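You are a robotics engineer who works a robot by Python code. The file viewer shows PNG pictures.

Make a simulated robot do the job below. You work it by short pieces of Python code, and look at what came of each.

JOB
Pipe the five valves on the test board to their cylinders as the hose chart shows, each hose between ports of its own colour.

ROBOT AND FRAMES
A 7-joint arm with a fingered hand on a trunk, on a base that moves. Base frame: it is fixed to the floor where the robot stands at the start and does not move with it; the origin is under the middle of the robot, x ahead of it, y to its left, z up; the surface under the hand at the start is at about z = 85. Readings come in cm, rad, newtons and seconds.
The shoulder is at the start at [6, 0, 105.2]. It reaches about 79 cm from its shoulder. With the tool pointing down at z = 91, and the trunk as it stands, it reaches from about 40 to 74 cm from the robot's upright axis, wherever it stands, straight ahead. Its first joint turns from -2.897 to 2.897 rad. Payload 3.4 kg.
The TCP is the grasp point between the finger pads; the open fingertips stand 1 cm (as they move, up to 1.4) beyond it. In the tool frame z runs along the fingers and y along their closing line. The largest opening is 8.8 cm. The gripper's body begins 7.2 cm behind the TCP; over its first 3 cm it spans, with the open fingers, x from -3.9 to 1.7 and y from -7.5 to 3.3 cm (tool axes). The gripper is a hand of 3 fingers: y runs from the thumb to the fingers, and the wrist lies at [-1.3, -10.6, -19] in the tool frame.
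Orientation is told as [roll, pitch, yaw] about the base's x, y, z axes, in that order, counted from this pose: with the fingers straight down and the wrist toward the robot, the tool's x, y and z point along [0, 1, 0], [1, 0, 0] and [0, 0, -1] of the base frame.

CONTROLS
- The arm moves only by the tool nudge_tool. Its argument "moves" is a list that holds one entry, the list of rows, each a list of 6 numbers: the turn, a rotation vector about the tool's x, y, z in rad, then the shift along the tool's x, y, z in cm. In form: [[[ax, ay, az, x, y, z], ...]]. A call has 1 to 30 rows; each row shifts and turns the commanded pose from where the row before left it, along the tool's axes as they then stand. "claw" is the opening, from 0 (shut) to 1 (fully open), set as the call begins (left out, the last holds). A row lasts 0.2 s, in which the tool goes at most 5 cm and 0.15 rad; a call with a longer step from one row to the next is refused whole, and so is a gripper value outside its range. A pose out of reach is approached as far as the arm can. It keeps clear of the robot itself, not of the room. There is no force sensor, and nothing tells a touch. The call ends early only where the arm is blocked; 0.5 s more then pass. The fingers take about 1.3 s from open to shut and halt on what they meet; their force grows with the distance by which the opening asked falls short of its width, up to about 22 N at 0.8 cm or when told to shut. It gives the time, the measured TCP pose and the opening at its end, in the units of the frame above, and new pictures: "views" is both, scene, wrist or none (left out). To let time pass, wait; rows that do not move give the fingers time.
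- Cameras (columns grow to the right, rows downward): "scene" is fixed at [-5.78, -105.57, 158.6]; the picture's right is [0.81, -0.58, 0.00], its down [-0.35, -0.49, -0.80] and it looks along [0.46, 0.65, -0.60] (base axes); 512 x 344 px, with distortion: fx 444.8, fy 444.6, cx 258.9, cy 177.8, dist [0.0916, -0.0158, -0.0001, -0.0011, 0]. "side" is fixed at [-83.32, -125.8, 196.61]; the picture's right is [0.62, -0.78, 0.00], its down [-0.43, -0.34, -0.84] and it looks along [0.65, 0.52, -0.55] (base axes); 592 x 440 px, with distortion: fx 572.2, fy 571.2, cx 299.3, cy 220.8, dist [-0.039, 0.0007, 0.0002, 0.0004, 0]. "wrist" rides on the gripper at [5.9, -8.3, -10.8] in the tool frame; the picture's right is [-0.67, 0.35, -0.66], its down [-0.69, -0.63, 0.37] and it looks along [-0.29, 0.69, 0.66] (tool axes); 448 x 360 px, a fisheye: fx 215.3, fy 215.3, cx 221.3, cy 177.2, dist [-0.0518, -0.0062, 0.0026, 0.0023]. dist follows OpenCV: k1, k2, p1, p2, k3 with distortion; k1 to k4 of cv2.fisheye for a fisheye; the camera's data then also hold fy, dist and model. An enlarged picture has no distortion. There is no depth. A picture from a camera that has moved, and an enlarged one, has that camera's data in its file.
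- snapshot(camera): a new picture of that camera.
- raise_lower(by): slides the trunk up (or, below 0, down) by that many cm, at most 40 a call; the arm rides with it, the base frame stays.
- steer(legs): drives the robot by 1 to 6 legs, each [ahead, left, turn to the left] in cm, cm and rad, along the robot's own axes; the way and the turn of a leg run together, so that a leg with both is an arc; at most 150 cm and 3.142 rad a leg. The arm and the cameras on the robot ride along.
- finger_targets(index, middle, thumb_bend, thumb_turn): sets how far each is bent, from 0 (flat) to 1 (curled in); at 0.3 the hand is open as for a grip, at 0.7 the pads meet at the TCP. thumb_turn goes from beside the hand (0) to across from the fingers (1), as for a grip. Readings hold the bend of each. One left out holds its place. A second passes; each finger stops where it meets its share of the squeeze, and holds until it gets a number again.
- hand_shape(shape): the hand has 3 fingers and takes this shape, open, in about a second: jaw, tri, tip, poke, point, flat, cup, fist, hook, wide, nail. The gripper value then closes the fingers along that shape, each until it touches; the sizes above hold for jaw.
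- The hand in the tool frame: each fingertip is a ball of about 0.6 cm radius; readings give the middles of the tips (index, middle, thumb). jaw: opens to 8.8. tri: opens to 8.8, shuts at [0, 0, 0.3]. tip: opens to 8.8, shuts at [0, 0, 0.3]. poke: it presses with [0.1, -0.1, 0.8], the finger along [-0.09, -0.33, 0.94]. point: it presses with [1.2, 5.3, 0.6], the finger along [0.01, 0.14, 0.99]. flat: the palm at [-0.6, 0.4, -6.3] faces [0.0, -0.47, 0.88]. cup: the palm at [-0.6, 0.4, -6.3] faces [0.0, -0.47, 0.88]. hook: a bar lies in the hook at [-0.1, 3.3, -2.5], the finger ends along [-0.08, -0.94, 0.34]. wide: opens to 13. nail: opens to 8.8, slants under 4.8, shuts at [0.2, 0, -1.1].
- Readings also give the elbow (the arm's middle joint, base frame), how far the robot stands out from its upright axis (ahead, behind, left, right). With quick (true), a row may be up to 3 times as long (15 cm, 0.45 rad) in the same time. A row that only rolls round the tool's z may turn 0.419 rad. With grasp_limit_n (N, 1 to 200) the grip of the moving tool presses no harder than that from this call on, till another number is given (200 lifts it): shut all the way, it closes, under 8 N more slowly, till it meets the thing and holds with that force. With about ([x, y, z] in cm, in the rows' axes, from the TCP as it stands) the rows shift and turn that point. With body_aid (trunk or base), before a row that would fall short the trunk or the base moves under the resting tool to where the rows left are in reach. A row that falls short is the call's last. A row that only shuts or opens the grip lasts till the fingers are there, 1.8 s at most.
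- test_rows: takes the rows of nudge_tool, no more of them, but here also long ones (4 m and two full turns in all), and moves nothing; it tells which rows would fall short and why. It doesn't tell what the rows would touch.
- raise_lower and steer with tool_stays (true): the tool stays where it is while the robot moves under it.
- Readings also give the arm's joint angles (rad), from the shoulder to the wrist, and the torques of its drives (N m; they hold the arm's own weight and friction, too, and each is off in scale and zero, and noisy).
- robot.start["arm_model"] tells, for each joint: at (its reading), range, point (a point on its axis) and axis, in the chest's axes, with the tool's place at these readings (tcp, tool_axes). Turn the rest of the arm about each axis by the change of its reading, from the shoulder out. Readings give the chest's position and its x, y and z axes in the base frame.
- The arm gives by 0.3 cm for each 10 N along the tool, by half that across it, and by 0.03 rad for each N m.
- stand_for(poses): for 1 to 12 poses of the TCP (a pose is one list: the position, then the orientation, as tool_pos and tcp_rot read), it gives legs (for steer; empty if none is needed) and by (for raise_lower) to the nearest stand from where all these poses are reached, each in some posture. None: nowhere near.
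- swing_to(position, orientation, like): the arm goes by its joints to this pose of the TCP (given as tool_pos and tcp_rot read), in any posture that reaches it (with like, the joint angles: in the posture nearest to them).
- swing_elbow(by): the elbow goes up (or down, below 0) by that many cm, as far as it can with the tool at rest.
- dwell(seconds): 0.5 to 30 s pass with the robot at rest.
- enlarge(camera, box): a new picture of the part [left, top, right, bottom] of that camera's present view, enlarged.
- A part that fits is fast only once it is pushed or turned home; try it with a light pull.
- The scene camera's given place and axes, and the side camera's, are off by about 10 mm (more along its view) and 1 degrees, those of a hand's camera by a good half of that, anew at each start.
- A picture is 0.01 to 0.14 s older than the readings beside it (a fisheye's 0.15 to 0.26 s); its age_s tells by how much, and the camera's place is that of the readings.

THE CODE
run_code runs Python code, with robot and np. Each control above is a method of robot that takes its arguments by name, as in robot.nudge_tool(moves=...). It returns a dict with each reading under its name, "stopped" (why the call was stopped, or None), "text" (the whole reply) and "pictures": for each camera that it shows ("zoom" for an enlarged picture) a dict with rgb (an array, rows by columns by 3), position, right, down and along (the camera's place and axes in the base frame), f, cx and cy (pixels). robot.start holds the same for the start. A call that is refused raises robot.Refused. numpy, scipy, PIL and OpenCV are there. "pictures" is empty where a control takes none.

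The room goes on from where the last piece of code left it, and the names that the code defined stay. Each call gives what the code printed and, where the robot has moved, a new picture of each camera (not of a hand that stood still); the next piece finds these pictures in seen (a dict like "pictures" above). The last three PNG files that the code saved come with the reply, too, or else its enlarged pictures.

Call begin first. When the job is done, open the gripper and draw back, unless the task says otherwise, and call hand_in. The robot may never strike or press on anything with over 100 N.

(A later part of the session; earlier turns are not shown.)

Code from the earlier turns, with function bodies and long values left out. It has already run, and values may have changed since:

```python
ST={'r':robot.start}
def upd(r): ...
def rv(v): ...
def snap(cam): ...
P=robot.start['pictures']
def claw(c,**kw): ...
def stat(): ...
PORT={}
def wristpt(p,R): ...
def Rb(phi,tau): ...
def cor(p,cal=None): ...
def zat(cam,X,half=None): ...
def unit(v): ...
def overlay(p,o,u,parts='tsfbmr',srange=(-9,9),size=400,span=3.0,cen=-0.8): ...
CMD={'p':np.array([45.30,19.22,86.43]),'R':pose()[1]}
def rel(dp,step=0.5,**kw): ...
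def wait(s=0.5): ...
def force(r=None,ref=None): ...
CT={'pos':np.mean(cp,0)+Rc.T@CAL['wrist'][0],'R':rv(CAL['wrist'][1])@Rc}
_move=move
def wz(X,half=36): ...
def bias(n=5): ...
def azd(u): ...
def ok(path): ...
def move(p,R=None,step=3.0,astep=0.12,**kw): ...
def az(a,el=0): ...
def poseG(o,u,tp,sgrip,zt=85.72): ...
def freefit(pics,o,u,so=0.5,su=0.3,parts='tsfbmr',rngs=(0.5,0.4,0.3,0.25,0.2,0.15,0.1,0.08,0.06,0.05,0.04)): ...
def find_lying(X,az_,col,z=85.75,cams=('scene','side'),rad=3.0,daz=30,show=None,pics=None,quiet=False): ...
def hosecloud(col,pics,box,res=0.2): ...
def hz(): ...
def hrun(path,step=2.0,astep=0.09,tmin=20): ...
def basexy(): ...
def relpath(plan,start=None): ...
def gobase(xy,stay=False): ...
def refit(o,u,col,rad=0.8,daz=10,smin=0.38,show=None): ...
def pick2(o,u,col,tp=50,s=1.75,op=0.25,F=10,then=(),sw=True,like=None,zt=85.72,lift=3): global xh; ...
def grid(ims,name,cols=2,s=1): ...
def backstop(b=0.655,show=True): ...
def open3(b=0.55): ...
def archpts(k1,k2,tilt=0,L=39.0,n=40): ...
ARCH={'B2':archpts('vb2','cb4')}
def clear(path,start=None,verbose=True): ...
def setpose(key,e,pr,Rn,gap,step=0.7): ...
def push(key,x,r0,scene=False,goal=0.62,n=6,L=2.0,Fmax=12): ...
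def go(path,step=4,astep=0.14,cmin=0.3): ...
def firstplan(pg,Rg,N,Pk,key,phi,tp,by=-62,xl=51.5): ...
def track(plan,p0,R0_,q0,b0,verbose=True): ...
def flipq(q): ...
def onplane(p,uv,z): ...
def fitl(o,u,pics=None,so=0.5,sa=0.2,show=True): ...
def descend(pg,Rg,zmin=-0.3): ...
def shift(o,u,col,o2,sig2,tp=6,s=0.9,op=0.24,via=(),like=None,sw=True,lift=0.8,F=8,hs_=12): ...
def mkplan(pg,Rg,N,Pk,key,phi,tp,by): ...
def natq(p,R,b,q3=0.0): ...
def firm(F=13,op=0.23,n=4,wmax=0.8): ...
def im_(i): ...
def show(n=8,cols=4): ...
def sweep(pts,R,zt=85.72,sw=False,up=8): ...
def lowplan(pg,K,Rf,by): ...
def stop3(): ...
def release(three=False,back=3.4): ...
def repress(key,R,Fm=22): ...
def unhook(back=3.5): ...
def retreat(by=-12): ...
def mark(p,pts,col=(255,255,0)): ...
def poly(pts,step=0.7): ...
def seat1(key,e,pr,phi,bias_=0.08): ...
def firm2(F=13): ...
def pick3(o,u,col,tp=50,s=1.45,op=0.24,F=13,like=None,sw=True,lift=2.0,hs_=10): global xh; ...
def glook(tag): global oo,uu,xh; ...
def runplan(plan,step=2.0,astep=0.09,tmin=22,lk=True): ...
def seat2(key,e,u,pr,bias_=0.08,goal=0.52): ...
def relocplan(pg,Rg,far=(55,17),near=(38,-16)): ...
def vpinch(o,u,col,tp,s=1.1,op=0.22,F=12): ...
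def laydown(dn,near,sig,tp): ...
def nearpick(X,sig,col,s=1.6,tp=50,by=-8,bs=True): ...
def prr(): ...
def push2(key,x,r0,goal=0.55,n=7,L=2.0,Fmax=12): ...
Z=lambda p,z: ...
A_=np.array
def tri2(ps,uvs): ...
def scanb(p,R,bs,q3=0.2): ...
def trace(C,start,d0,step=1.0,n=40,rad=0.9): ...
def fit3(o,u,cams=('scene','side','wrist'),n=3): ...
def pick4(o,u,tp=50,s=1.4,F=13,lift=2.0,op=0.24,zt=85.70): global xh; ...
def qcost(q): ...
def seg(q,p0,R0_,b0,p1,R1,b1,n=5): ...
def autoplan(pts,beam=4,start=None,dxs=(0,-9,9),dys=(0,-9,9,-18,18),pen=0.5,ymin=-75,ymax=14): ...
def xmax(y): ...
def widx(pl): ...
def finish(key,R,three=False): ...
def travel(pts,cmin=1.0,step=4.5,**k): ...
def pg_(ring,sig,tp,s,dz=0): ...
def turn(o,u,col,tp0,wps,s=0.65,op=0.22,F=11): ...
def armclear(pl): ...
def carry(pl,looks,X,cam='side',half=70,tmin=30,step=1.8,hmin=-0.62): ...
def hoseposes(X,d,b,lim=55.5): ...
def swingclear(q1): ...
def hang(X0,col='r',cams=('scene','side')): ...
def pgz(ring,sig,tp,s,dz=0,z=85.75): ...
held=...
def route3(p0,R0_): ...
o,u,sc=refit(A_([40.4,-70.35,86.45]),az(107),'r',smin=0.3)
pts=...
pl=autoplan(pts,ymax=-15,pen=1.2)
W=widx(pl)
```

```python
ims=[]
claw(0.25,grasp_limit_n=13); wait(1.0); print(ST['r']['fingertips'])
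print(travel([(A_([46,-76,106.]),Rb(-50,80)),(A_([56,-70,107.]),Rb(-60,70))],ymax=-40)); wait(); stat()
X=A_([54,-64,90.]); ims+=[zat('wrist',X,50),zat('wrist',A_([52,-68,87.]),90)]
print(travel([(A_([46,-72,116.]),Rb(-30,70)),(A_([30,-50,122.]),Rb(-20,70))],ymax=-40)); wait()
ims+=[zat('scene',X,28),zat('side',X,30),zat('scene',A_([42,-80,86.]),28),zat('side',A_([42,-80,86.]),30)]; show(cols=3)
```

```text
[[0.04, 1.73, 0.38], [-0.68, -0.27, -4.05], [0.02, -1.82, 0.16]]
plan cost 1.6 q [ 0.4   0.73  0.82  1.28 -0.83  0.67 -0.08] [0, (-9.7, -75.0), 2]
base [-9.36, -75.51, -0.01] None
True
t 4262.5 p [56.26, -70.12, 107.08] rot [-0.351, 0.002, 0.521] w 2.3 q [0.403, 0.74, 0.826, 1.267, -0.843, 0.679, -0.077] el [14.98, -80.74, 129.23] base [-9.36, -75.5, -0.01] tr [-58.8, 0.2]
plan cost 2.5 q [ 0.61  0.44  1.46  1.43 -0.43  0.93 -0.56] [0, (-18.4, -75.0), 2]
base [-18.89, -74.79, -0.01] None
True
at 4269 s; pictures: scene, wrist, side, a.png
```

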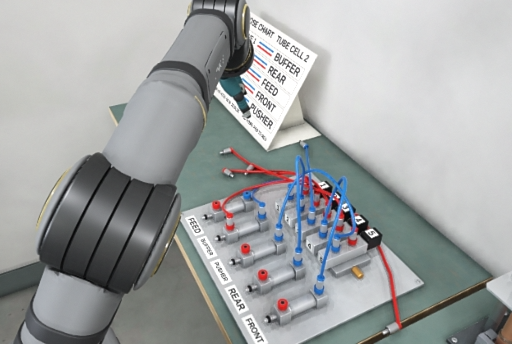

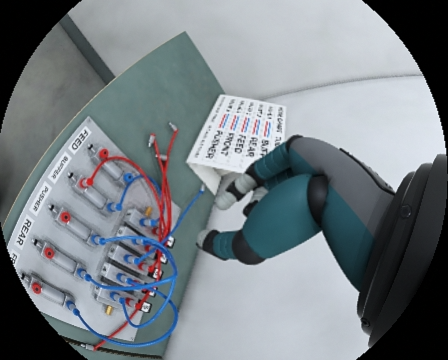

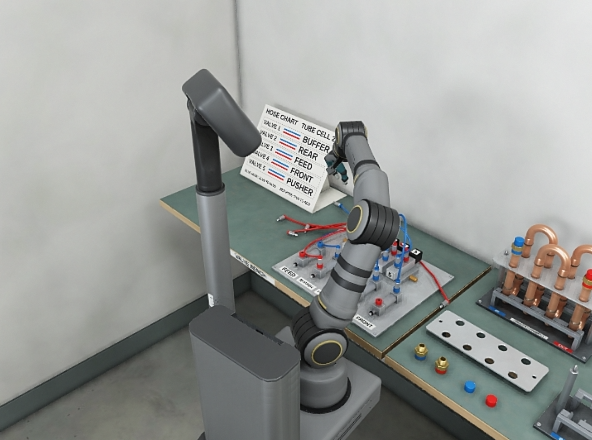

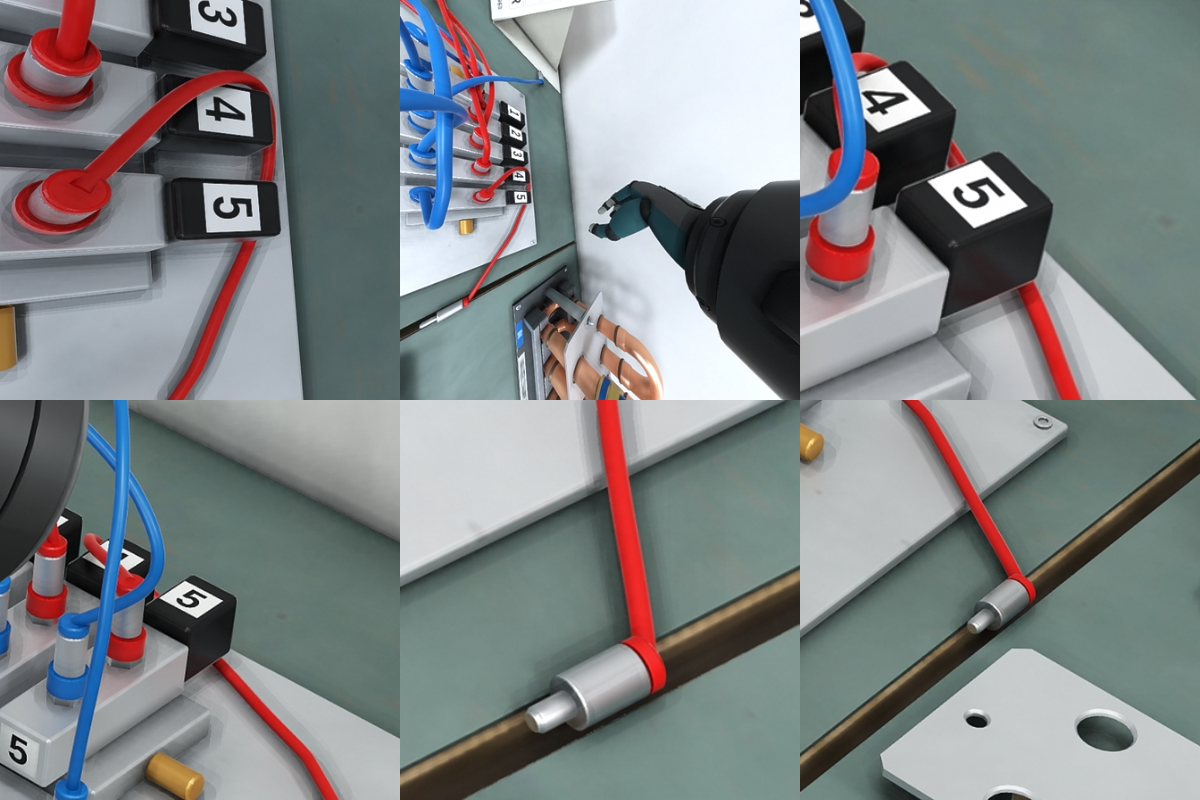

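```python
ims=[]
X=tri2([seen['scene'],seen['side']],[(392,329),(444,305)]); print(X)
X=A_([X[0],X[1],85.6])
o,u=find_lying(X,172,'r',z=85.6,rad=1.5,daz=10,pics=[zat('side',X)],show=ims); o[2]=85.6
print(tri2([seen['scene'],seen['side']],[(488,286),(493,258)]))
pg,Rg=poseG(o,u,0,0.95,85.85)
ARCH['cu']=np.vstack([poly([(x,-86.5-(x-48)*0.14,86),(x,-86.5-(x-48)*0.14,110)],1.5) for x in range(48,70,2)])
pts=[(pg+[0,0,8],Rg),(pg,Rg),(pg+[0,0,2.5],Rg),(A_([49,-78,89.]),Rb(-45,90)),(A_([56,-76,89.]),Rb(-70,90)),(A_([61,-72,89.5]),Rb(-72,92)),(A_([61,-72,102.]),Rb(-72,88)),(A_([52,-76,105.]),Rb(-60,90)),(A_([38,-78,102.]),Rb(-35,92)),(A_([24,-76,93.]),Rb(-20,94)),pgz((24.8,-76.1),160,4,0.95,0)]
clear([(A_([35,-70,118.]),Rb(-15,80))]+pts); pl=autoplan([(A_([35,-70,118.]),Rb(-15,80))]+pts,ymax=-40)
if pl: armclear(pl); track(pl,CMD['p'],CMD['R'],np.array(ST['r']['joint angles']),basexy())
show()
```

```text
[ 48.57 -77.33  78.05]
plug [ 45.96 -75.78  85.6 ] az 188.2 scores 0.2 0.05
[ 58.96 -86.22  93.84]
clear [(0, 11.0, 'tips', 'B2'), (1, -2.0, 'wrist', 'cu'), (2, -4.2, 'wrist', 'cu'), (3, -4.2, 'wrist', 'cu'), (4, -4.4, 'wrist', 'cu'), (5, -0.5, 'wrist', 'cu'), (6, 0.9, 'wrist', 'cu'), (7, 4.7, 'wrist', 'cu'), (8, 5.9, 'body', 'cu'), (9, 4.8, 'body', 'cu'), (10, 5.4, 'idx', 'B4'), (11, 8.4, 'knk', 'B4')]
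plan cost 8.3 q [ 1.67  1.09  1.01  1.86 -0.39  0.99 -1.75] [0, (-9.9, -74.8), 2, 3, 4, 5, 6, 7, 8, 9, (-9.9, -56.8), 11, 12, 13]
forearm clear (-4.8, 5)
0 e 0.000 [ 0.94  0.81  1.52  1.26 -0.39  1.24 -1.04]
1 e 0.000 [ 1.43  0.74  1.87  1.71 -0.29  1.13 -1.  ]
2 e 0.000 [ 0.64  1.37  1.23  0.88 -0.54  1.46 -1.63]
3 e 0.000 [ 0.61  1.51  1.17  0.84 -0.59  1.36 -1.71]
4 e 0.000 [ 0.63  1.46  1.19  0.86 -0.57  1.38 -1.68]
5 e 0.000 [ 0.88  1.19  1.02  1.43 -0.55  0.6  -0.82]
6 e 0.000 [ 0.52  1.1   0.7   1.23 -0.55  0.42 -0.25]
7 e 0.000 [ 0.3   1.29  0.7   0.78 -0.53  0.61 -0.23]
8 e 0.000 [ 0.27  1.08  0.7   0.75 -0.53  0.82 -0.19]
9 e 0.000 [ 0.75  0.8   0.97  1.32 -0.36  0.75 -0.48]
10 e 0.000 [ 0.86  1.07  0.99  0.81 -0.35  1.09 -0.87]
11 e 0.000 [ 1.36  1.    1.18  1.32 -0.27  1.22 -1.35]
12 e 0.000 [ 1.75  1.01  1.19  1.84 -0.35  1.14 -1.67]
13 e 0.000 [ 1.69  1.13  1.05  1.86 -0.45  1.01 -1.71]
at 4269 s; pictures: a.png
```

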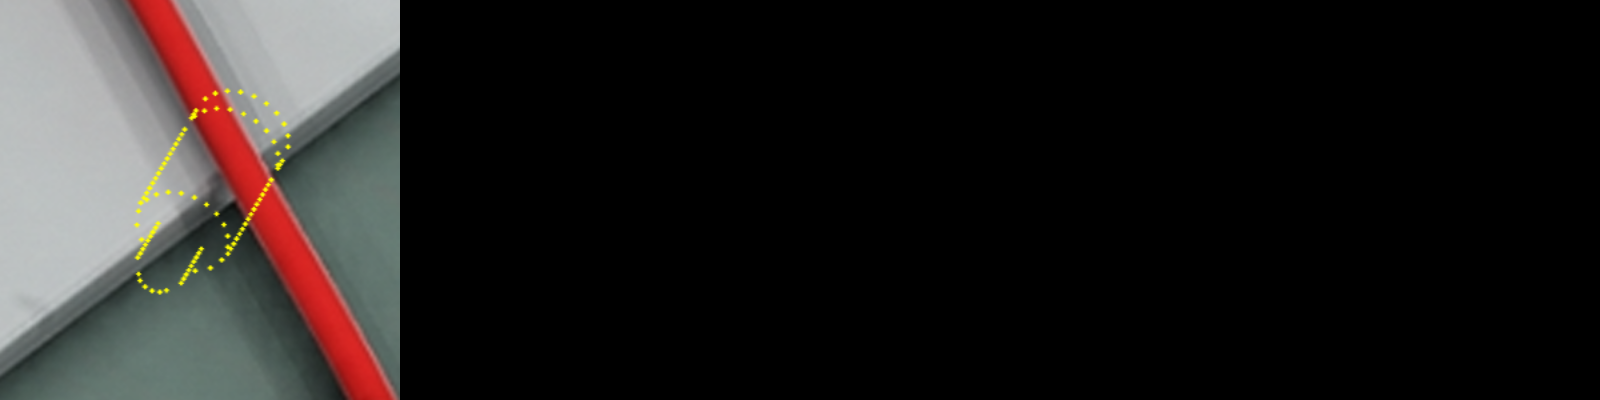

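```python
ims=[]
Ps=[cor(P['scene']),cor(P['side'])]
X=onplane(Ps[0],(392,329),85.6); print(X, onplane(Ps[1],(444,305),85.6))
print('shelf',tri2(Ps,[(488,286),(493,258)]),'base corner',onplane(Ps[1],(476,301),85.8),onplane(Ps[1],(497,279),85.8))
o,u=find_lying(X,172,'r',z=85.6,rad=1.5,daz=10,pics=[zat('scene',X),zat('side',X)],show=ims); o[2]=85.6
ims.append(zat('side',A_([55,-92,95.]),60)); show()
```

```text
[ 41.93 -80.24  85.6 ] [ 41.45 -80.33  85.6 ]
shelf [ 48.67 -89.19 102.49] base corner [ 48.65 -87.02  85.8 ] [ 62.36 -87.82  85.8 ]
plug [ 40.97 -79.98  85.6 ] az 172.4 scores 3.3 0.53
at 4269 s; pictures: a.png
```

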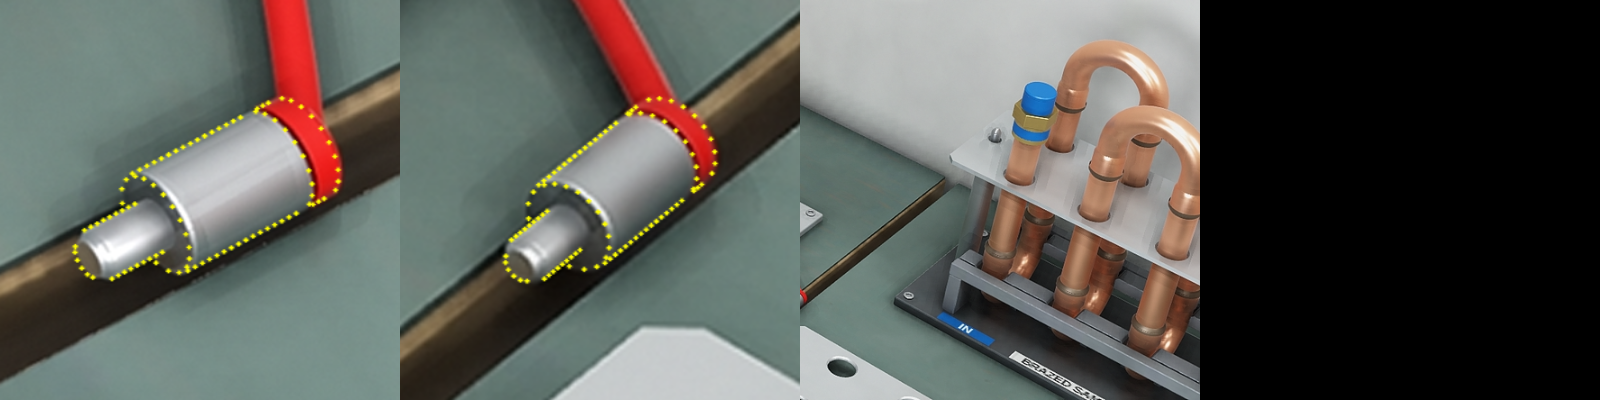

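```python
ims=[]
ARCH['cu']=np.vstack([poly([(x,-88-(x-48)*0.06,86),(x,-88-(x-48)*0.06,104)],1.5) for x in range(48,68,2)]+[poly([(48,y,86),(48,y,110)],1.5) for y in range(-106,-88,2)])
pg,Rg=poseG(o,u,-12,0.95,85.85)
mid=[(pg+[0,0.3,2.5],Rg),(A_([45,-78,89.]),Rb(-50,84)),(A_([54,-76,89.]),Rb(-72,88)),(A_([61,-72,89.5]),Rb(-74,90)),(A_([61,-72,102.]),Rb(-74,88)),(A_([52,-76,105.]),Rb(-65,88)),(A_([38,-78,102.]),Rb(-35,88)),(A_([24,-76,93.]),Rb(-20,88)),pgz((24.8,-76.1),160,-2,0.95,0)]
pts=[(A_([35,-70,118.]),Rb(-15,75)),(pg+[0,0,8],Rg),(pg,Rg)]+mid
clear(pts); pl=autoplan(pts,ymax=-40); W=widx(pl)
if pl and armclear(pl)>1.5:
    claw(0.22); print(runplan(pl[:W[2]],step=4,astep=0.14,lk=False)); wait(); stat()
    o,u,sc=refit(o,u,'r',smin=0.33,show=ims); o[2]=85.6
show()
```

```text
clear [(0, 11.0, 'tips', 'B2'), (1, 5.1, 'idx', 'B4'), (2, 4.8, 'body', 'cu'), (3, 4.8, 'body', 'cu'), (4, 4.9, 'body', 'cu'), (5, 4.5, 'body', 'cu'), (6, 4.1, 'cam', 'B5'), (7, 4.5, 'cam', 'B5'), (8, 7.8, 'cam', 'B4'), (9, 7.6, 'idx', 'B4'), (10, 5.3, 'idx', 'B4'), (11, 8.8, 'idx', 'B4')]
plan cost 9.1 q [ 1.79  1.14  1.09  1.94 -0.49  0.92 -1.75] [0, 1, 2, 3, 4, (-9.9, -56.8), 6, (-9.9, -74.8), 8, 9, 10, (-9.9, -56.8), 12, 13, 14]
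forearm clear (4.4, 7)
True
t 4273.9 p [41.85, -80.01, 94.1] rot [-0.208, 0.003, 1.441] w 2.12 q [0.829, 1.34, 1.257, 1.063, -0.585, 1.108, -1.55] el [6.79, -91.93, 116.62] base [-18.87, -74.78, -0.01] tr [-58.8, 0.2]
  refit [ 40.82 -80.37] az -179.2 sc 0.26
at 4274 s; pictures: scene, wrist, side, a.png
```

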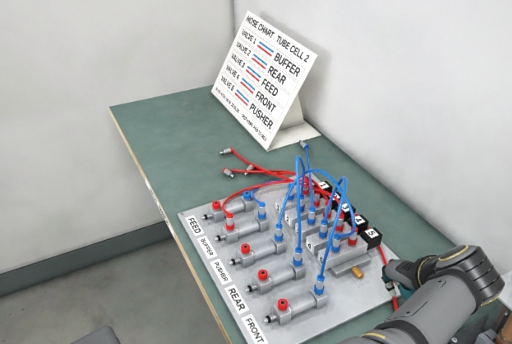

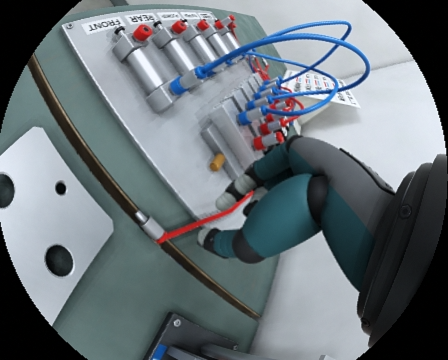

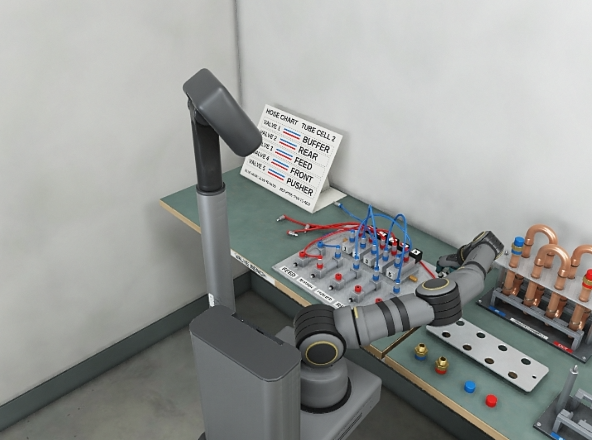

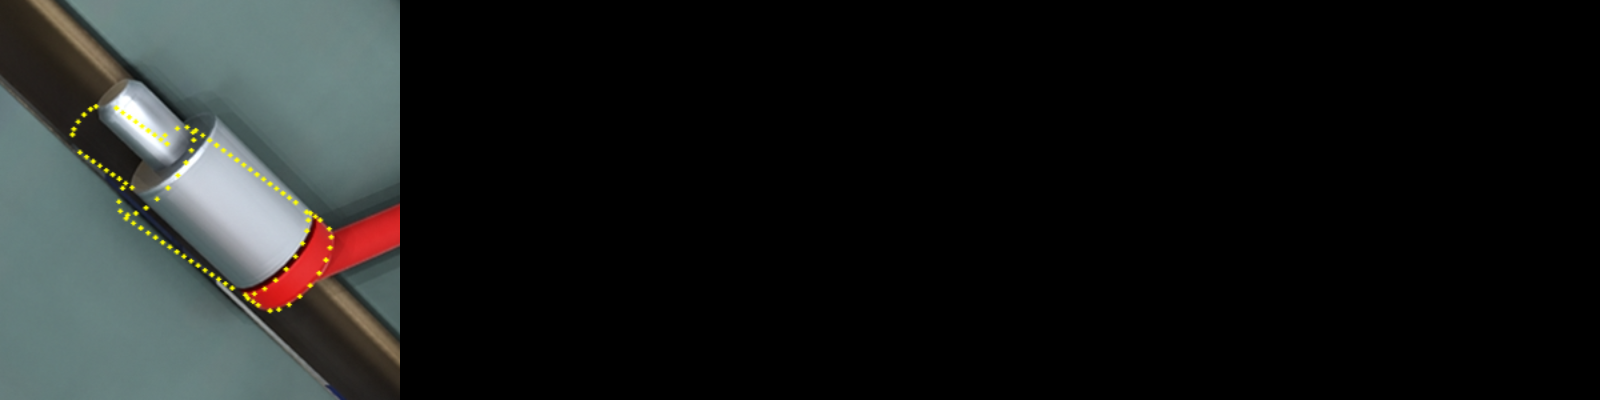

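```python
ims=[]
pA=wz(o-0.8*u); rel([0,2.5,-2.5]); wait(); rel([0,0,0]); pB=wz(o-0.8*u)
best=None
for dz in (-0.3,0,0.2):
    for tl in (0,0.12):
        r=freefit([pA,pB],A_([40.95,-80.1,85.6+dz]),unit(az(172)+[0,0,tl]),so=0.6,su=0.15)
        if best is None or r[2]>best[2]: best=r
print(best,azd(best[1])); ims+=[overlay(p,best[0],best[1],size=400) for p in (pA,pB)]; show()
```

```text
(array([ 40.86, -80.07,  85.71]), array([-0.99,  0.13,  0.02]), np.float64(0.6684489203732297)) 172.76231349820378
at 4277 s; pictures: scene, wrist, side, a.png
```

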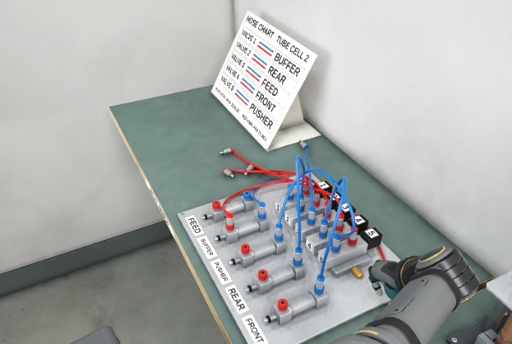

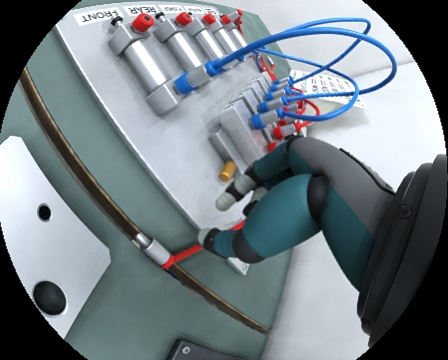

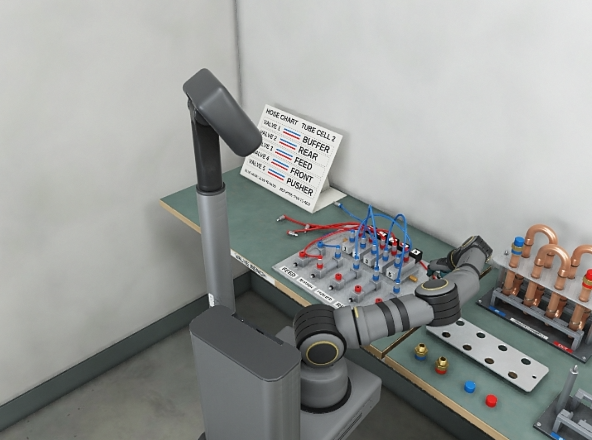

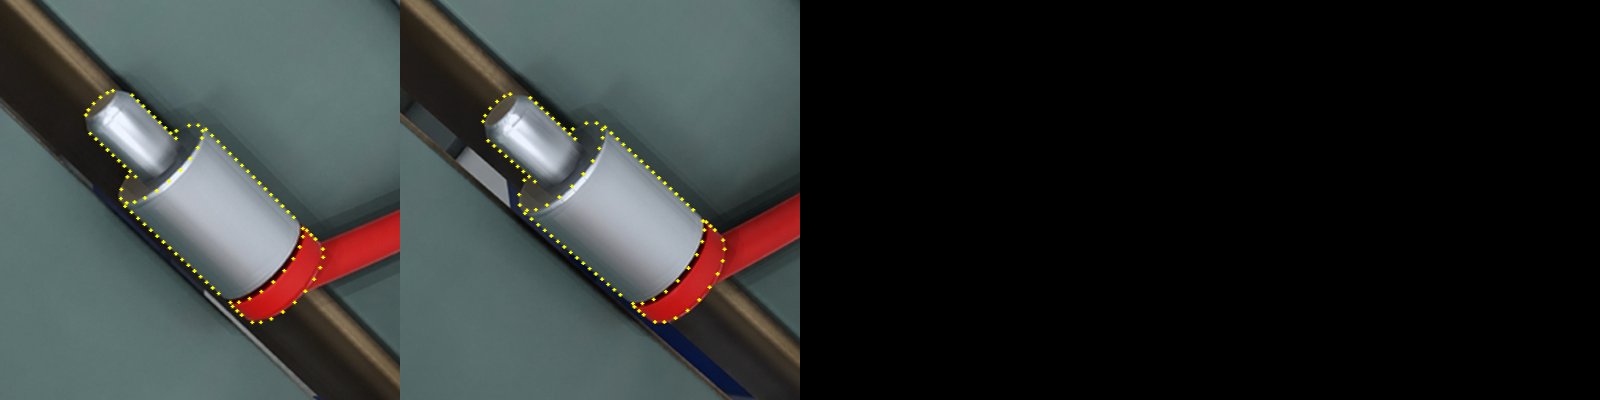

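```python
ims=[]
o,u=A_([40.86,-80.07,85.7]),az(172.8); pg,Rg=poseG(o,u,-12,0.95,85.74)
move(pg+[0,0,4],Rg,step=1.5); descend(pg,Rg,-0.2); firm2(13); rel([0,0.2,2],step=0.6); wait(); ims.append(hz()); print(held())
pts=[(A_([45,-78,89.]),Rb(-50,84)),(A_([54,-76,89.]),Rb(-72,88)),(A_([61,-72,89.5]),Rb(-74,90))]
pl=autoplan(pts+mid[4:6],ymax=-40,pen=1.0); W=widx(pl)
if held()>1.6 and armclear(pl)>1.5:
    for k,s_ in enumerate(pl[:W[2]+1]):
        if not runplan([s_],step=1.5,astep=0.1,lk=False): break
        if k in W[1:]: wait(); ims.append(zat('wrist',A_([57,-62,88.]),70)); print(k,held())
        if held()<1.6: print('lost'); break
    ims.append(hz()); ims.append(zat('scene',A_([57,-62,88.]),36)); ims.append(zat('side',A_([57,-62,88.]),36))
stat(); show()
```

```text
touch [(-0.02, 2.4), (-0.1, 5.1)] tips [85.72 85.84]
  light 0.44 firm 0.29 [[0.1, 0.83, 0.37], [0.0, -1.08, 0.2]]
2.1
plan cost 4.0 q [ 0.87  0.83  0.97  1.25 -0.37  0.79 -0.56] [0, (-9.9, -65.8), 2, 3, 4, 5]
forearm clear (4.4, 2)
base [-9.71, -66.16, -0.012] None
2 2.1
3 1.97
t 4298.9 p [60.85, -71.9, 89.41] rot [-0.001, 0.002, 0.283] w 0.18 q [0.426, 1.325, 0.728, 0.714, -0.499, 0.663, -0.393] el [20.56, -74.81, 114.78] base [-9.72, -66.18, -0.012] tr [-58.4, 0.6]
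at 4299 s; pictures: scene, wrist, side, a.png
```

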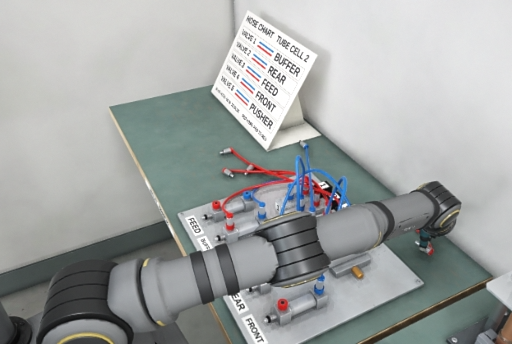

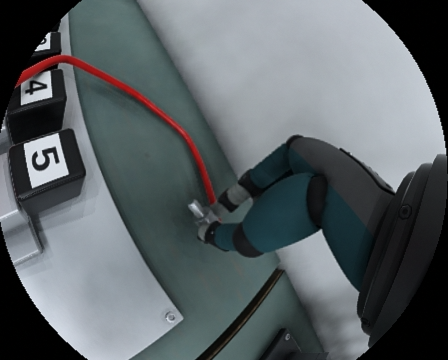

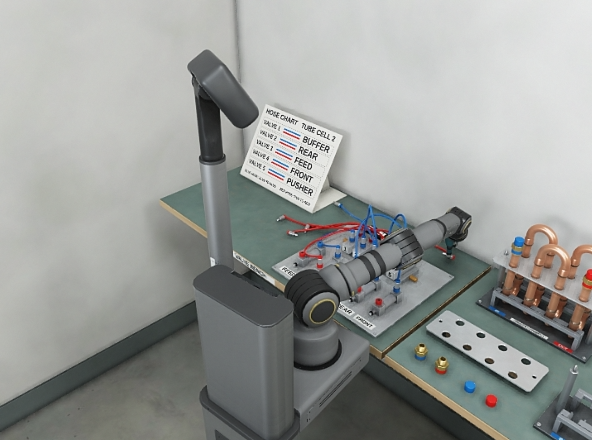

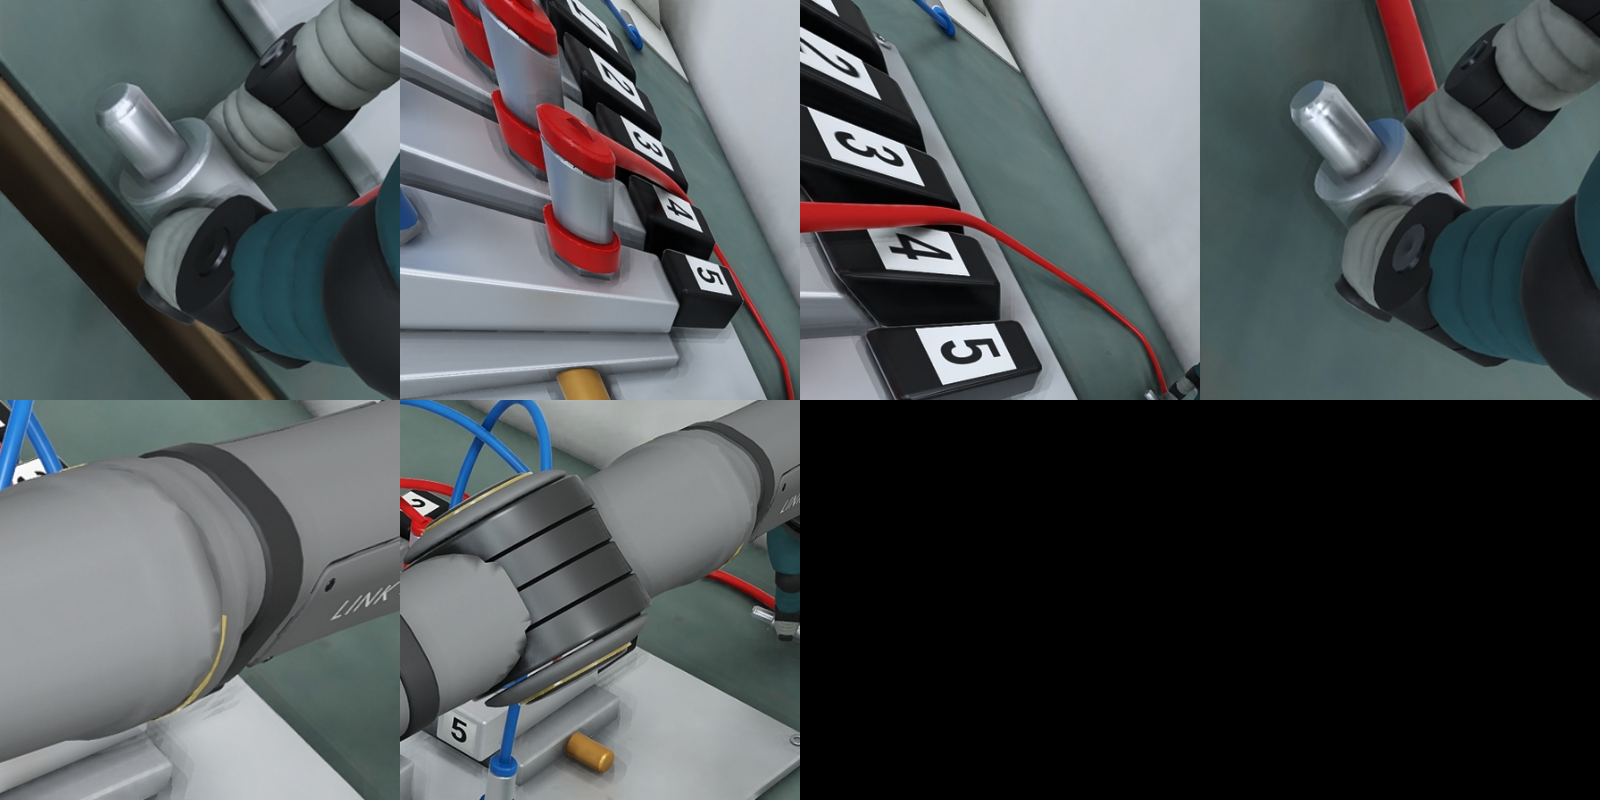

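```python
ims=[]
pts=[(A_([61,-73,100.]),Rb(-74,88)),(A_([59,-76,110.]),Rb(-72,84)),(A_([50,-79,112.]),Rb(-62,86)),(A_([40,-80,109.]),Rb(-45,88))]
rest=[(A_([29,-78,100.]),Rb(-28,88)),(A_([24,-76,92.]),Rb(-20,88)),pgz((24.8,-76.1),160,-2,0.95,0)]
clear(pts+rest); pl=autoplan(pts+rest,ymax=-40,pen=1.0); W=widx(pl)
if armclear(pl)>1.5:
    for k,s_ in enumerate(pl[:W[3]+1]):
        if not runplan([s_],step=1.6,astep=0.1,lk=False): break
        if k in W: wait(); ims.append(zat('wrist',A_([54,-64,96.]),80)); ims.append(zat('scene',A_([52,-66,98.]),70)); print(k,held())
        if held()<1.6: print('lost'); break
stat(); show()
```

```text
clear [(0, 4.5, 'cam', 'B5'), (1, 8.2, 'cam', 'B4'), (2, 9.5, 'tips', 'cu'), (3, 8.9, 'tips', 'cu'), (4, 7.7, 'idx', 'B4'), (5, 7.8, 'idx', 'B4'), (6, 8.8, 'idx', 'B4')]
plan cost 5.6 q [ 1.73  1.04  1.02  1.95 -0.34  0.89 -1.85] [(-9.7, -75.0), 1, 2, 3, (-9.7, -57.0), 5, 6, 7, 8]
forearm clear (6.8, 0)
base [-9.9, -75.07, -0.013] None
1 0.55
lost
t 4303.8 p [61.16, -73.05, 99.96] rot [-0.028, 0.002, 0.284] w 0.0 q [0.264, 1.094, 0.641, 0.744, -0.482, 0.785, -0.187] el [20.24, -79.39, 120.64] base [-9.9, -75.06, -0.013] tr [-58.4, 0.6]
at 4304 s; pictures: scene, wrist, side, a.png
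```

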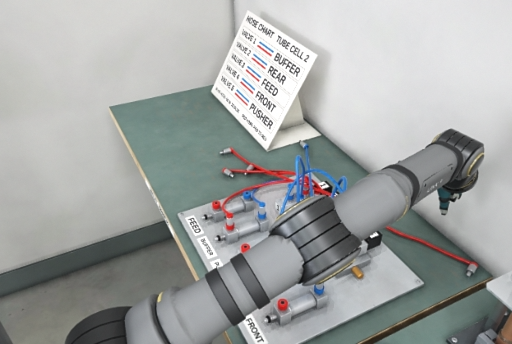

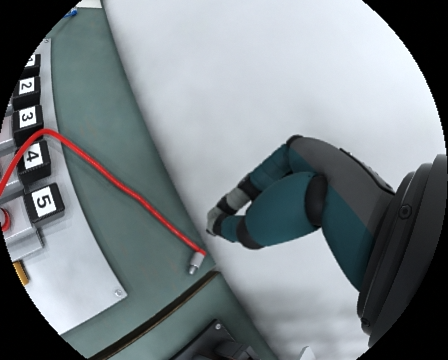

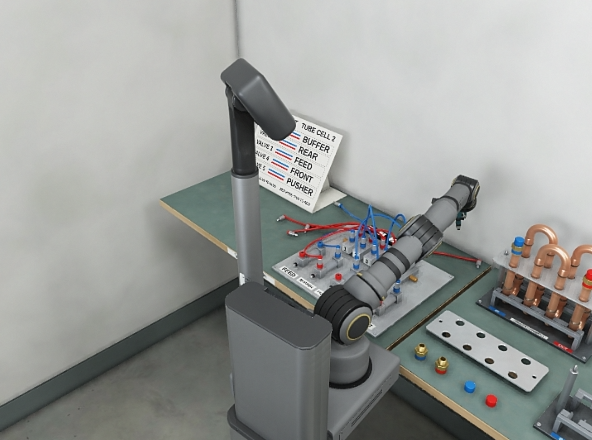

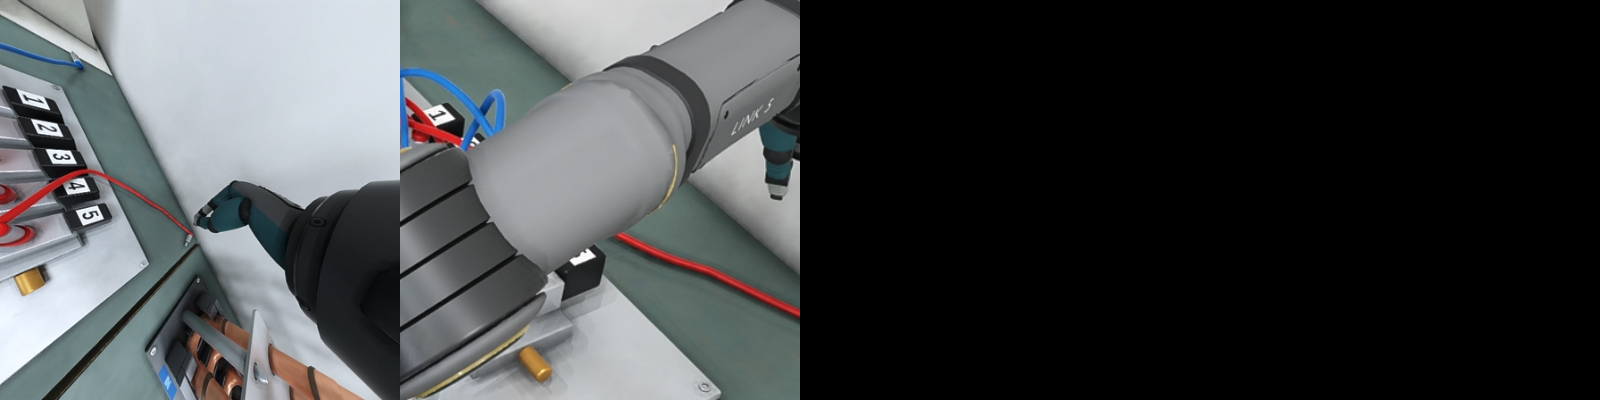

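```python
ims=[]
claw(0.22)
pw=cor(snap('wrist')); Ps=[cor(snap('scene')),cor(snap('side'))]
hp=np.array([onplane(pw,uv,85.4) for uv in [(100,165),(120,183),(140,197),(160,216),(180,236),(200,252)]]); print(hp.round(1))
print(np.array([onplane(Ps[0],uv,85.4) for uv in [(405,236),(425,243),(440,250),(455,257),(470,263)]]).round(1), onplane(Ps[0],(471,269),85.75).round(1))
X=A_([65,-75,86.]); ps=[zat('scene',X,30),zat('wrist',X,45)]
Cr=hosecloud('r',ps,[(58,72),(-82,-64),(85.1,88)],res=0.15); tr_=trace(Cr,(61.5,-68,85.6),(0.5,-0.85,0),n=16); print(tr_.round(1))
ims+=[mark(p,tr_) for p in ps]
ARCH['wall']=np.vstack([poly([(80+0.14*y,y,85),(80+0.14*y,y,115)],1.5) for y in np.arange(-90,-20,1.5)])
ARCH['sol']=np.vstack([poly([(x,-41-(x-55)*0.14,90),(x-3.4,-65-(x-55)*0.14,90)]) for x in (55,57,59)])
for i in range(max(1,len(tr_)-9),len(tr_)-2,2):
    d=unit(tr_[i+1]-tr_[i-1]); print(i,tr_[i].round(1),hoseposes(tr_[i],d,(-9.7,-75),lim=56)[:3])
show()
```

```text
[[ 62.2 -61.9  85.4]
 [ 63.5 -65.3  85.4]
 [ 65.  -68.2  85.4]
 [ 66.  -71.8  85.4]
 [ 66.8 -75.7  85.4]
 [ 68.  -79.5  85.4]]
[[ 63.1 -65.7  85.4]
 [ 65.  -69.6  85.4]
 [ 65.9 -72.8  85.4]
 [ 66.8 -75.9  85.4]
 [ 67.9 -78.7  85.4]] [ 66.3 -79.9  85.8]
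[[ 63.6 -67.2  86.1]
 [ 64.4 -68.1  85.7]
 [ 65.  -69.   85.4]
 [ 65.4 -70.   85.3]
 [ 65.6 -71.2  85.3]
 [ 65.9 -72.3  85.4]
 [ 66.2 -73.4  85.4]
 [ 66.5 -74.5  85.4]
 [ 66.8 -75.7  85.5]
 [ 67.2 -76.8  85.5]
 [ 67.5 -77.9  85.5]
 [ 67.8 -78.9  85.6]
 [ 68.1 -79.8  85.8]]
4 [ 65.6 -71.2  85.3] [(-2.3, -50, 60, 30, np.float64(55.1), [50.0, -67.0, 100.0]), (-2.4, -60, 50, 15, np.float64(55.8), [50.0, -65.0, 99.0]), (-3.0, -50, 50, 30, np.float64(54.5), [48.0, -66.0, 97.0])]
6 [ 66.2 -73.4  85.4] [(-1.7, -50, 60, 30, np.float64(55.3), [50.0, -70.0, 100.0]), (-2.1, -60, 50, 15, np.float64(55.9), [50.0, -67.0, 99.0]), (-2.3, -50, 50, 30, np.float64(54.7), [49.0, -68.0, 97.0])]
8 [ 66.8 -75.7  85.5] [(-0.6, -40, 60, 30, np.float64(55.3), [50.0, -75.0, 100.0]), (-0.6, -50, 50, 30, np.float64(55.0), [49.0, -70.0, 97.0]), (-1.3, -50, 60, 30, np.float64(55.8), [51.0, -72.0, 100.0])]
10 [ 67.5 -77.9  85.5] [(-1.0, -50, 50, 30, np.float64(55.5), [50.0, -72.0, 97.0])]
at 4305 s; pictures: scene, wrist, side, a.png
```

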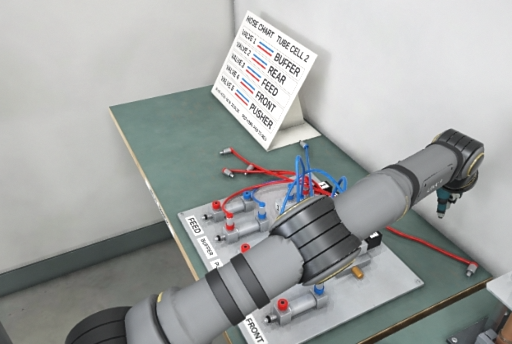

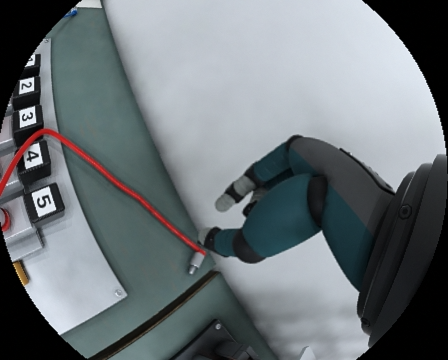

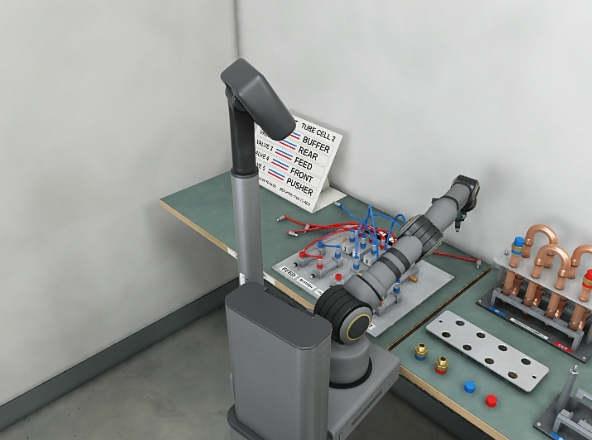

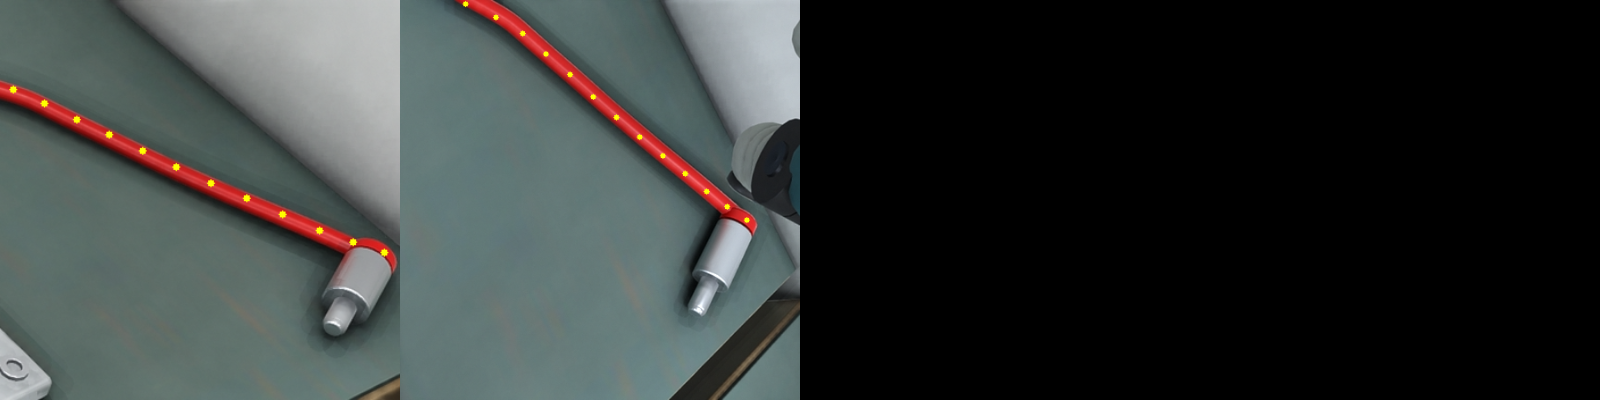

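```python
ims=[]
print(onplane(pw,(160,128),85.05),onplane(pw,(196,225),85.05),onplane(Ps[0],(493,276),85.05),onplane(Ps[0],(400,196),85.05))
move([57,-75,100.],Rb(-90,90),step=2)
r=upd(robot.hand_shape(shape='point')); wait(0.5); print(r['fingertips'],r['bend'])
Rr=rv(np.array([0,-1.,0])*np.radians(8))@Rb(-95,90); print(Rr.round(2))
tipt=np.array(ST['r']['fingertips'])[0]
def tcp_for(Xt,R): return A_(Xt,float)-R@tipt
P0=tcp_for((68.0,-75.3,85.72),Rr); print(P0,wristpt(P0,Rr), P0+Rr@CT['pos'], [(P0+Rr@A_(t)).round(1) for t in ST['r']['fingertips']])
print(ok([(P0+[-0.5,0,6],Rr),(P0,Rr),(P0+[-7,0,0],Rr)])); ims.append(zat('scene',A_([60,-75,100.]),50)); ims.append(zat('side',A_([60,-75,100.]),50)); show()
```

```text
[ 74.81 -60.24  85.05] [ 70.48 -76.18  85.05] [ 68.96 -83.28  85.05] [ 73.69 -55.27  85.05]
[[1.08, 5.49, -0.07], [-0.83, -0.64, -4.35], [1.52, 2.72, -2.19]] [0.27, 0.96, 0.98, 0.59]
[[ 0.09  0.99  0.14]
 [ 1.   -0.09 -0.  ]
 [ 0.01  0.14 -0.99]]
[ 62.66 -76.    85.04] [ 49.45 -76.37 102.37] [ 53.54 -69.43  94.66] [array([ 68. , -75.3,  85.7]), array([ 61.3, -76.6,  89.7]), array([ 65. , -74.7,  87.6])]
True
at 4308 s; pictures: scene, wrist, side, a.png
```

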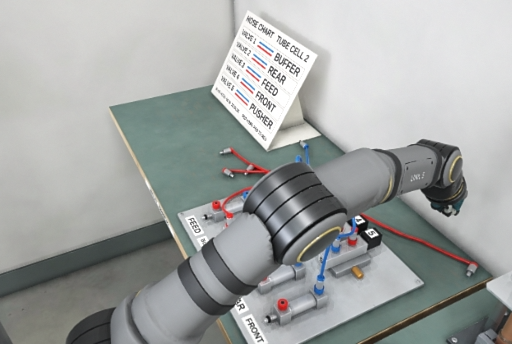

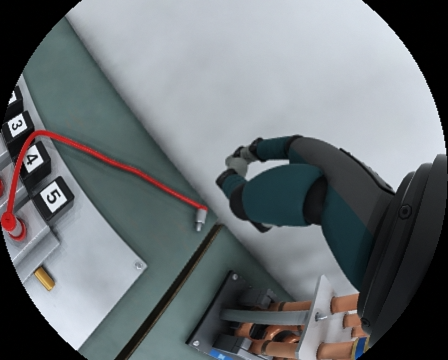

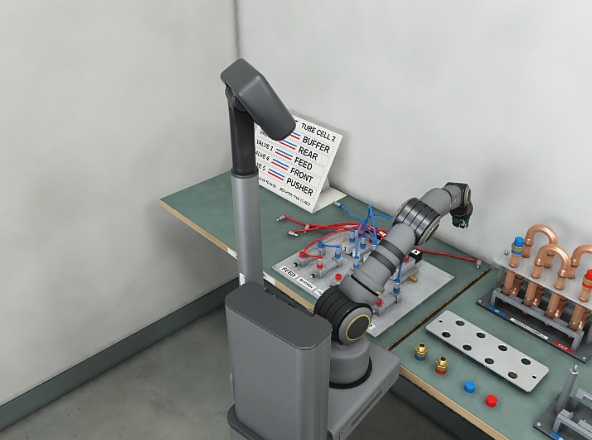

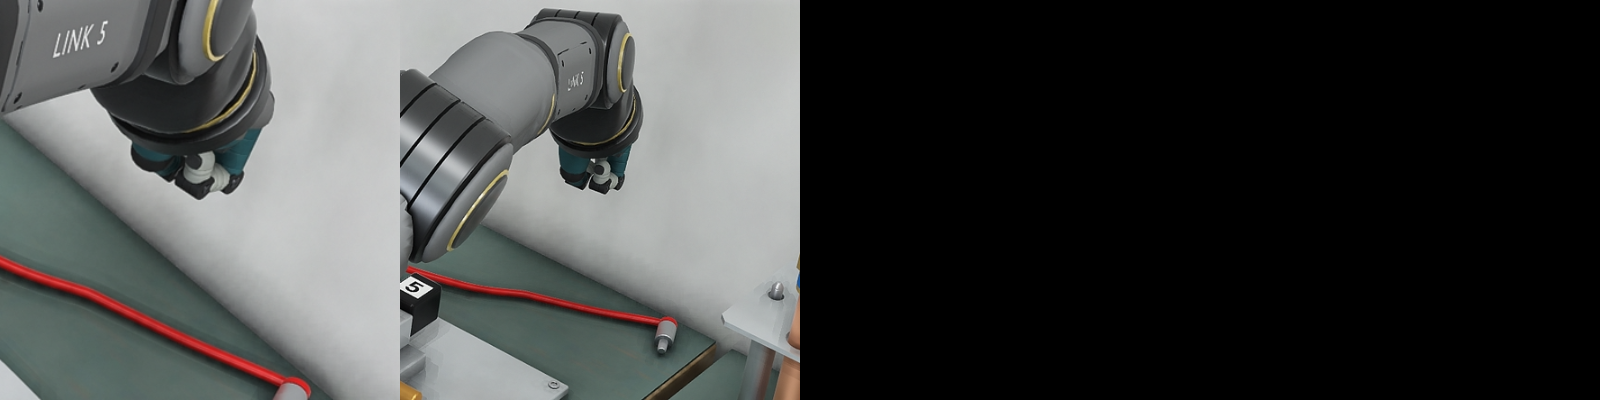

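```python
ims=[]
P0=tcp_for((68.2,-75.3,85.70),Rr)
_move(P0+[-0.5,0,5],Rr,2.0,0.1); _move(P0+[0,0,1.6],Rr,1.0,0.1); P0=P0-bias(2); r0=_move(P0+[0,0,1.0],Rr,0.4,0.1); ims.append(zat('wrist',A_([67,-76,86.]),40))
for z in (0.7,0.45,0.25,0.1,0.0,-0.1):
    r=_move(P0+[0,0,z],Rr,0.2,0.1); f=force(r,r0); print(z,f.round(1))
    if f[2]>2.5 or abs(f[0])>4: break
z+=0.1; ims.append(zat('side',A_([66,-76,86.]),30))
if z<0.45:
    _move(P0+[-4,0.3,z],Rr,0.8,0.1); ims.append(zat('side',A_([64,-76,86.]),30))
    _move(P0+[-7.5,0.6,z],Rr,0.8,0.1); ims.append(zat('side',A_([64,-76,86.]),30))
    _move(P0+[-7.0,0.6,z+0.4],Rr,0.8,0.1)
_move(CMD['p']+[0,0,10],Rr,2.5,0.1); wait(); ims.append(zat('side',A_([62,-76,86.]),36)); ims.append(zat('wrist',A_([60,-72,86.]),70)); stat(); show()
```

```text
0.7 [ 0.5  0.6 -0.8]
0.45 [ 0.3  0.3 -0.4]
0.25 [ 0.8 -0.3 -0.6]
0.1 [ 0.9  0.4 -1. ]
0.0 [ 0.7 -0.3 -0.4]
-0.1 [ 0.9 -0.4 -0.7]
t 4321.8 p [55.79, -75.4, 95.61] rot [0.013, -0.138, -0.083] w 0.03 q [0.119, 0.714, 0.141, 1.504, -0.6, 0.171, 0.583] el [15.32, -76.6, 128.63] base [-9.9, -75.05, -0.013] tr [-58.4, 0.6]
at 4322 s; pictures: scene, wrist, side, a.png
```

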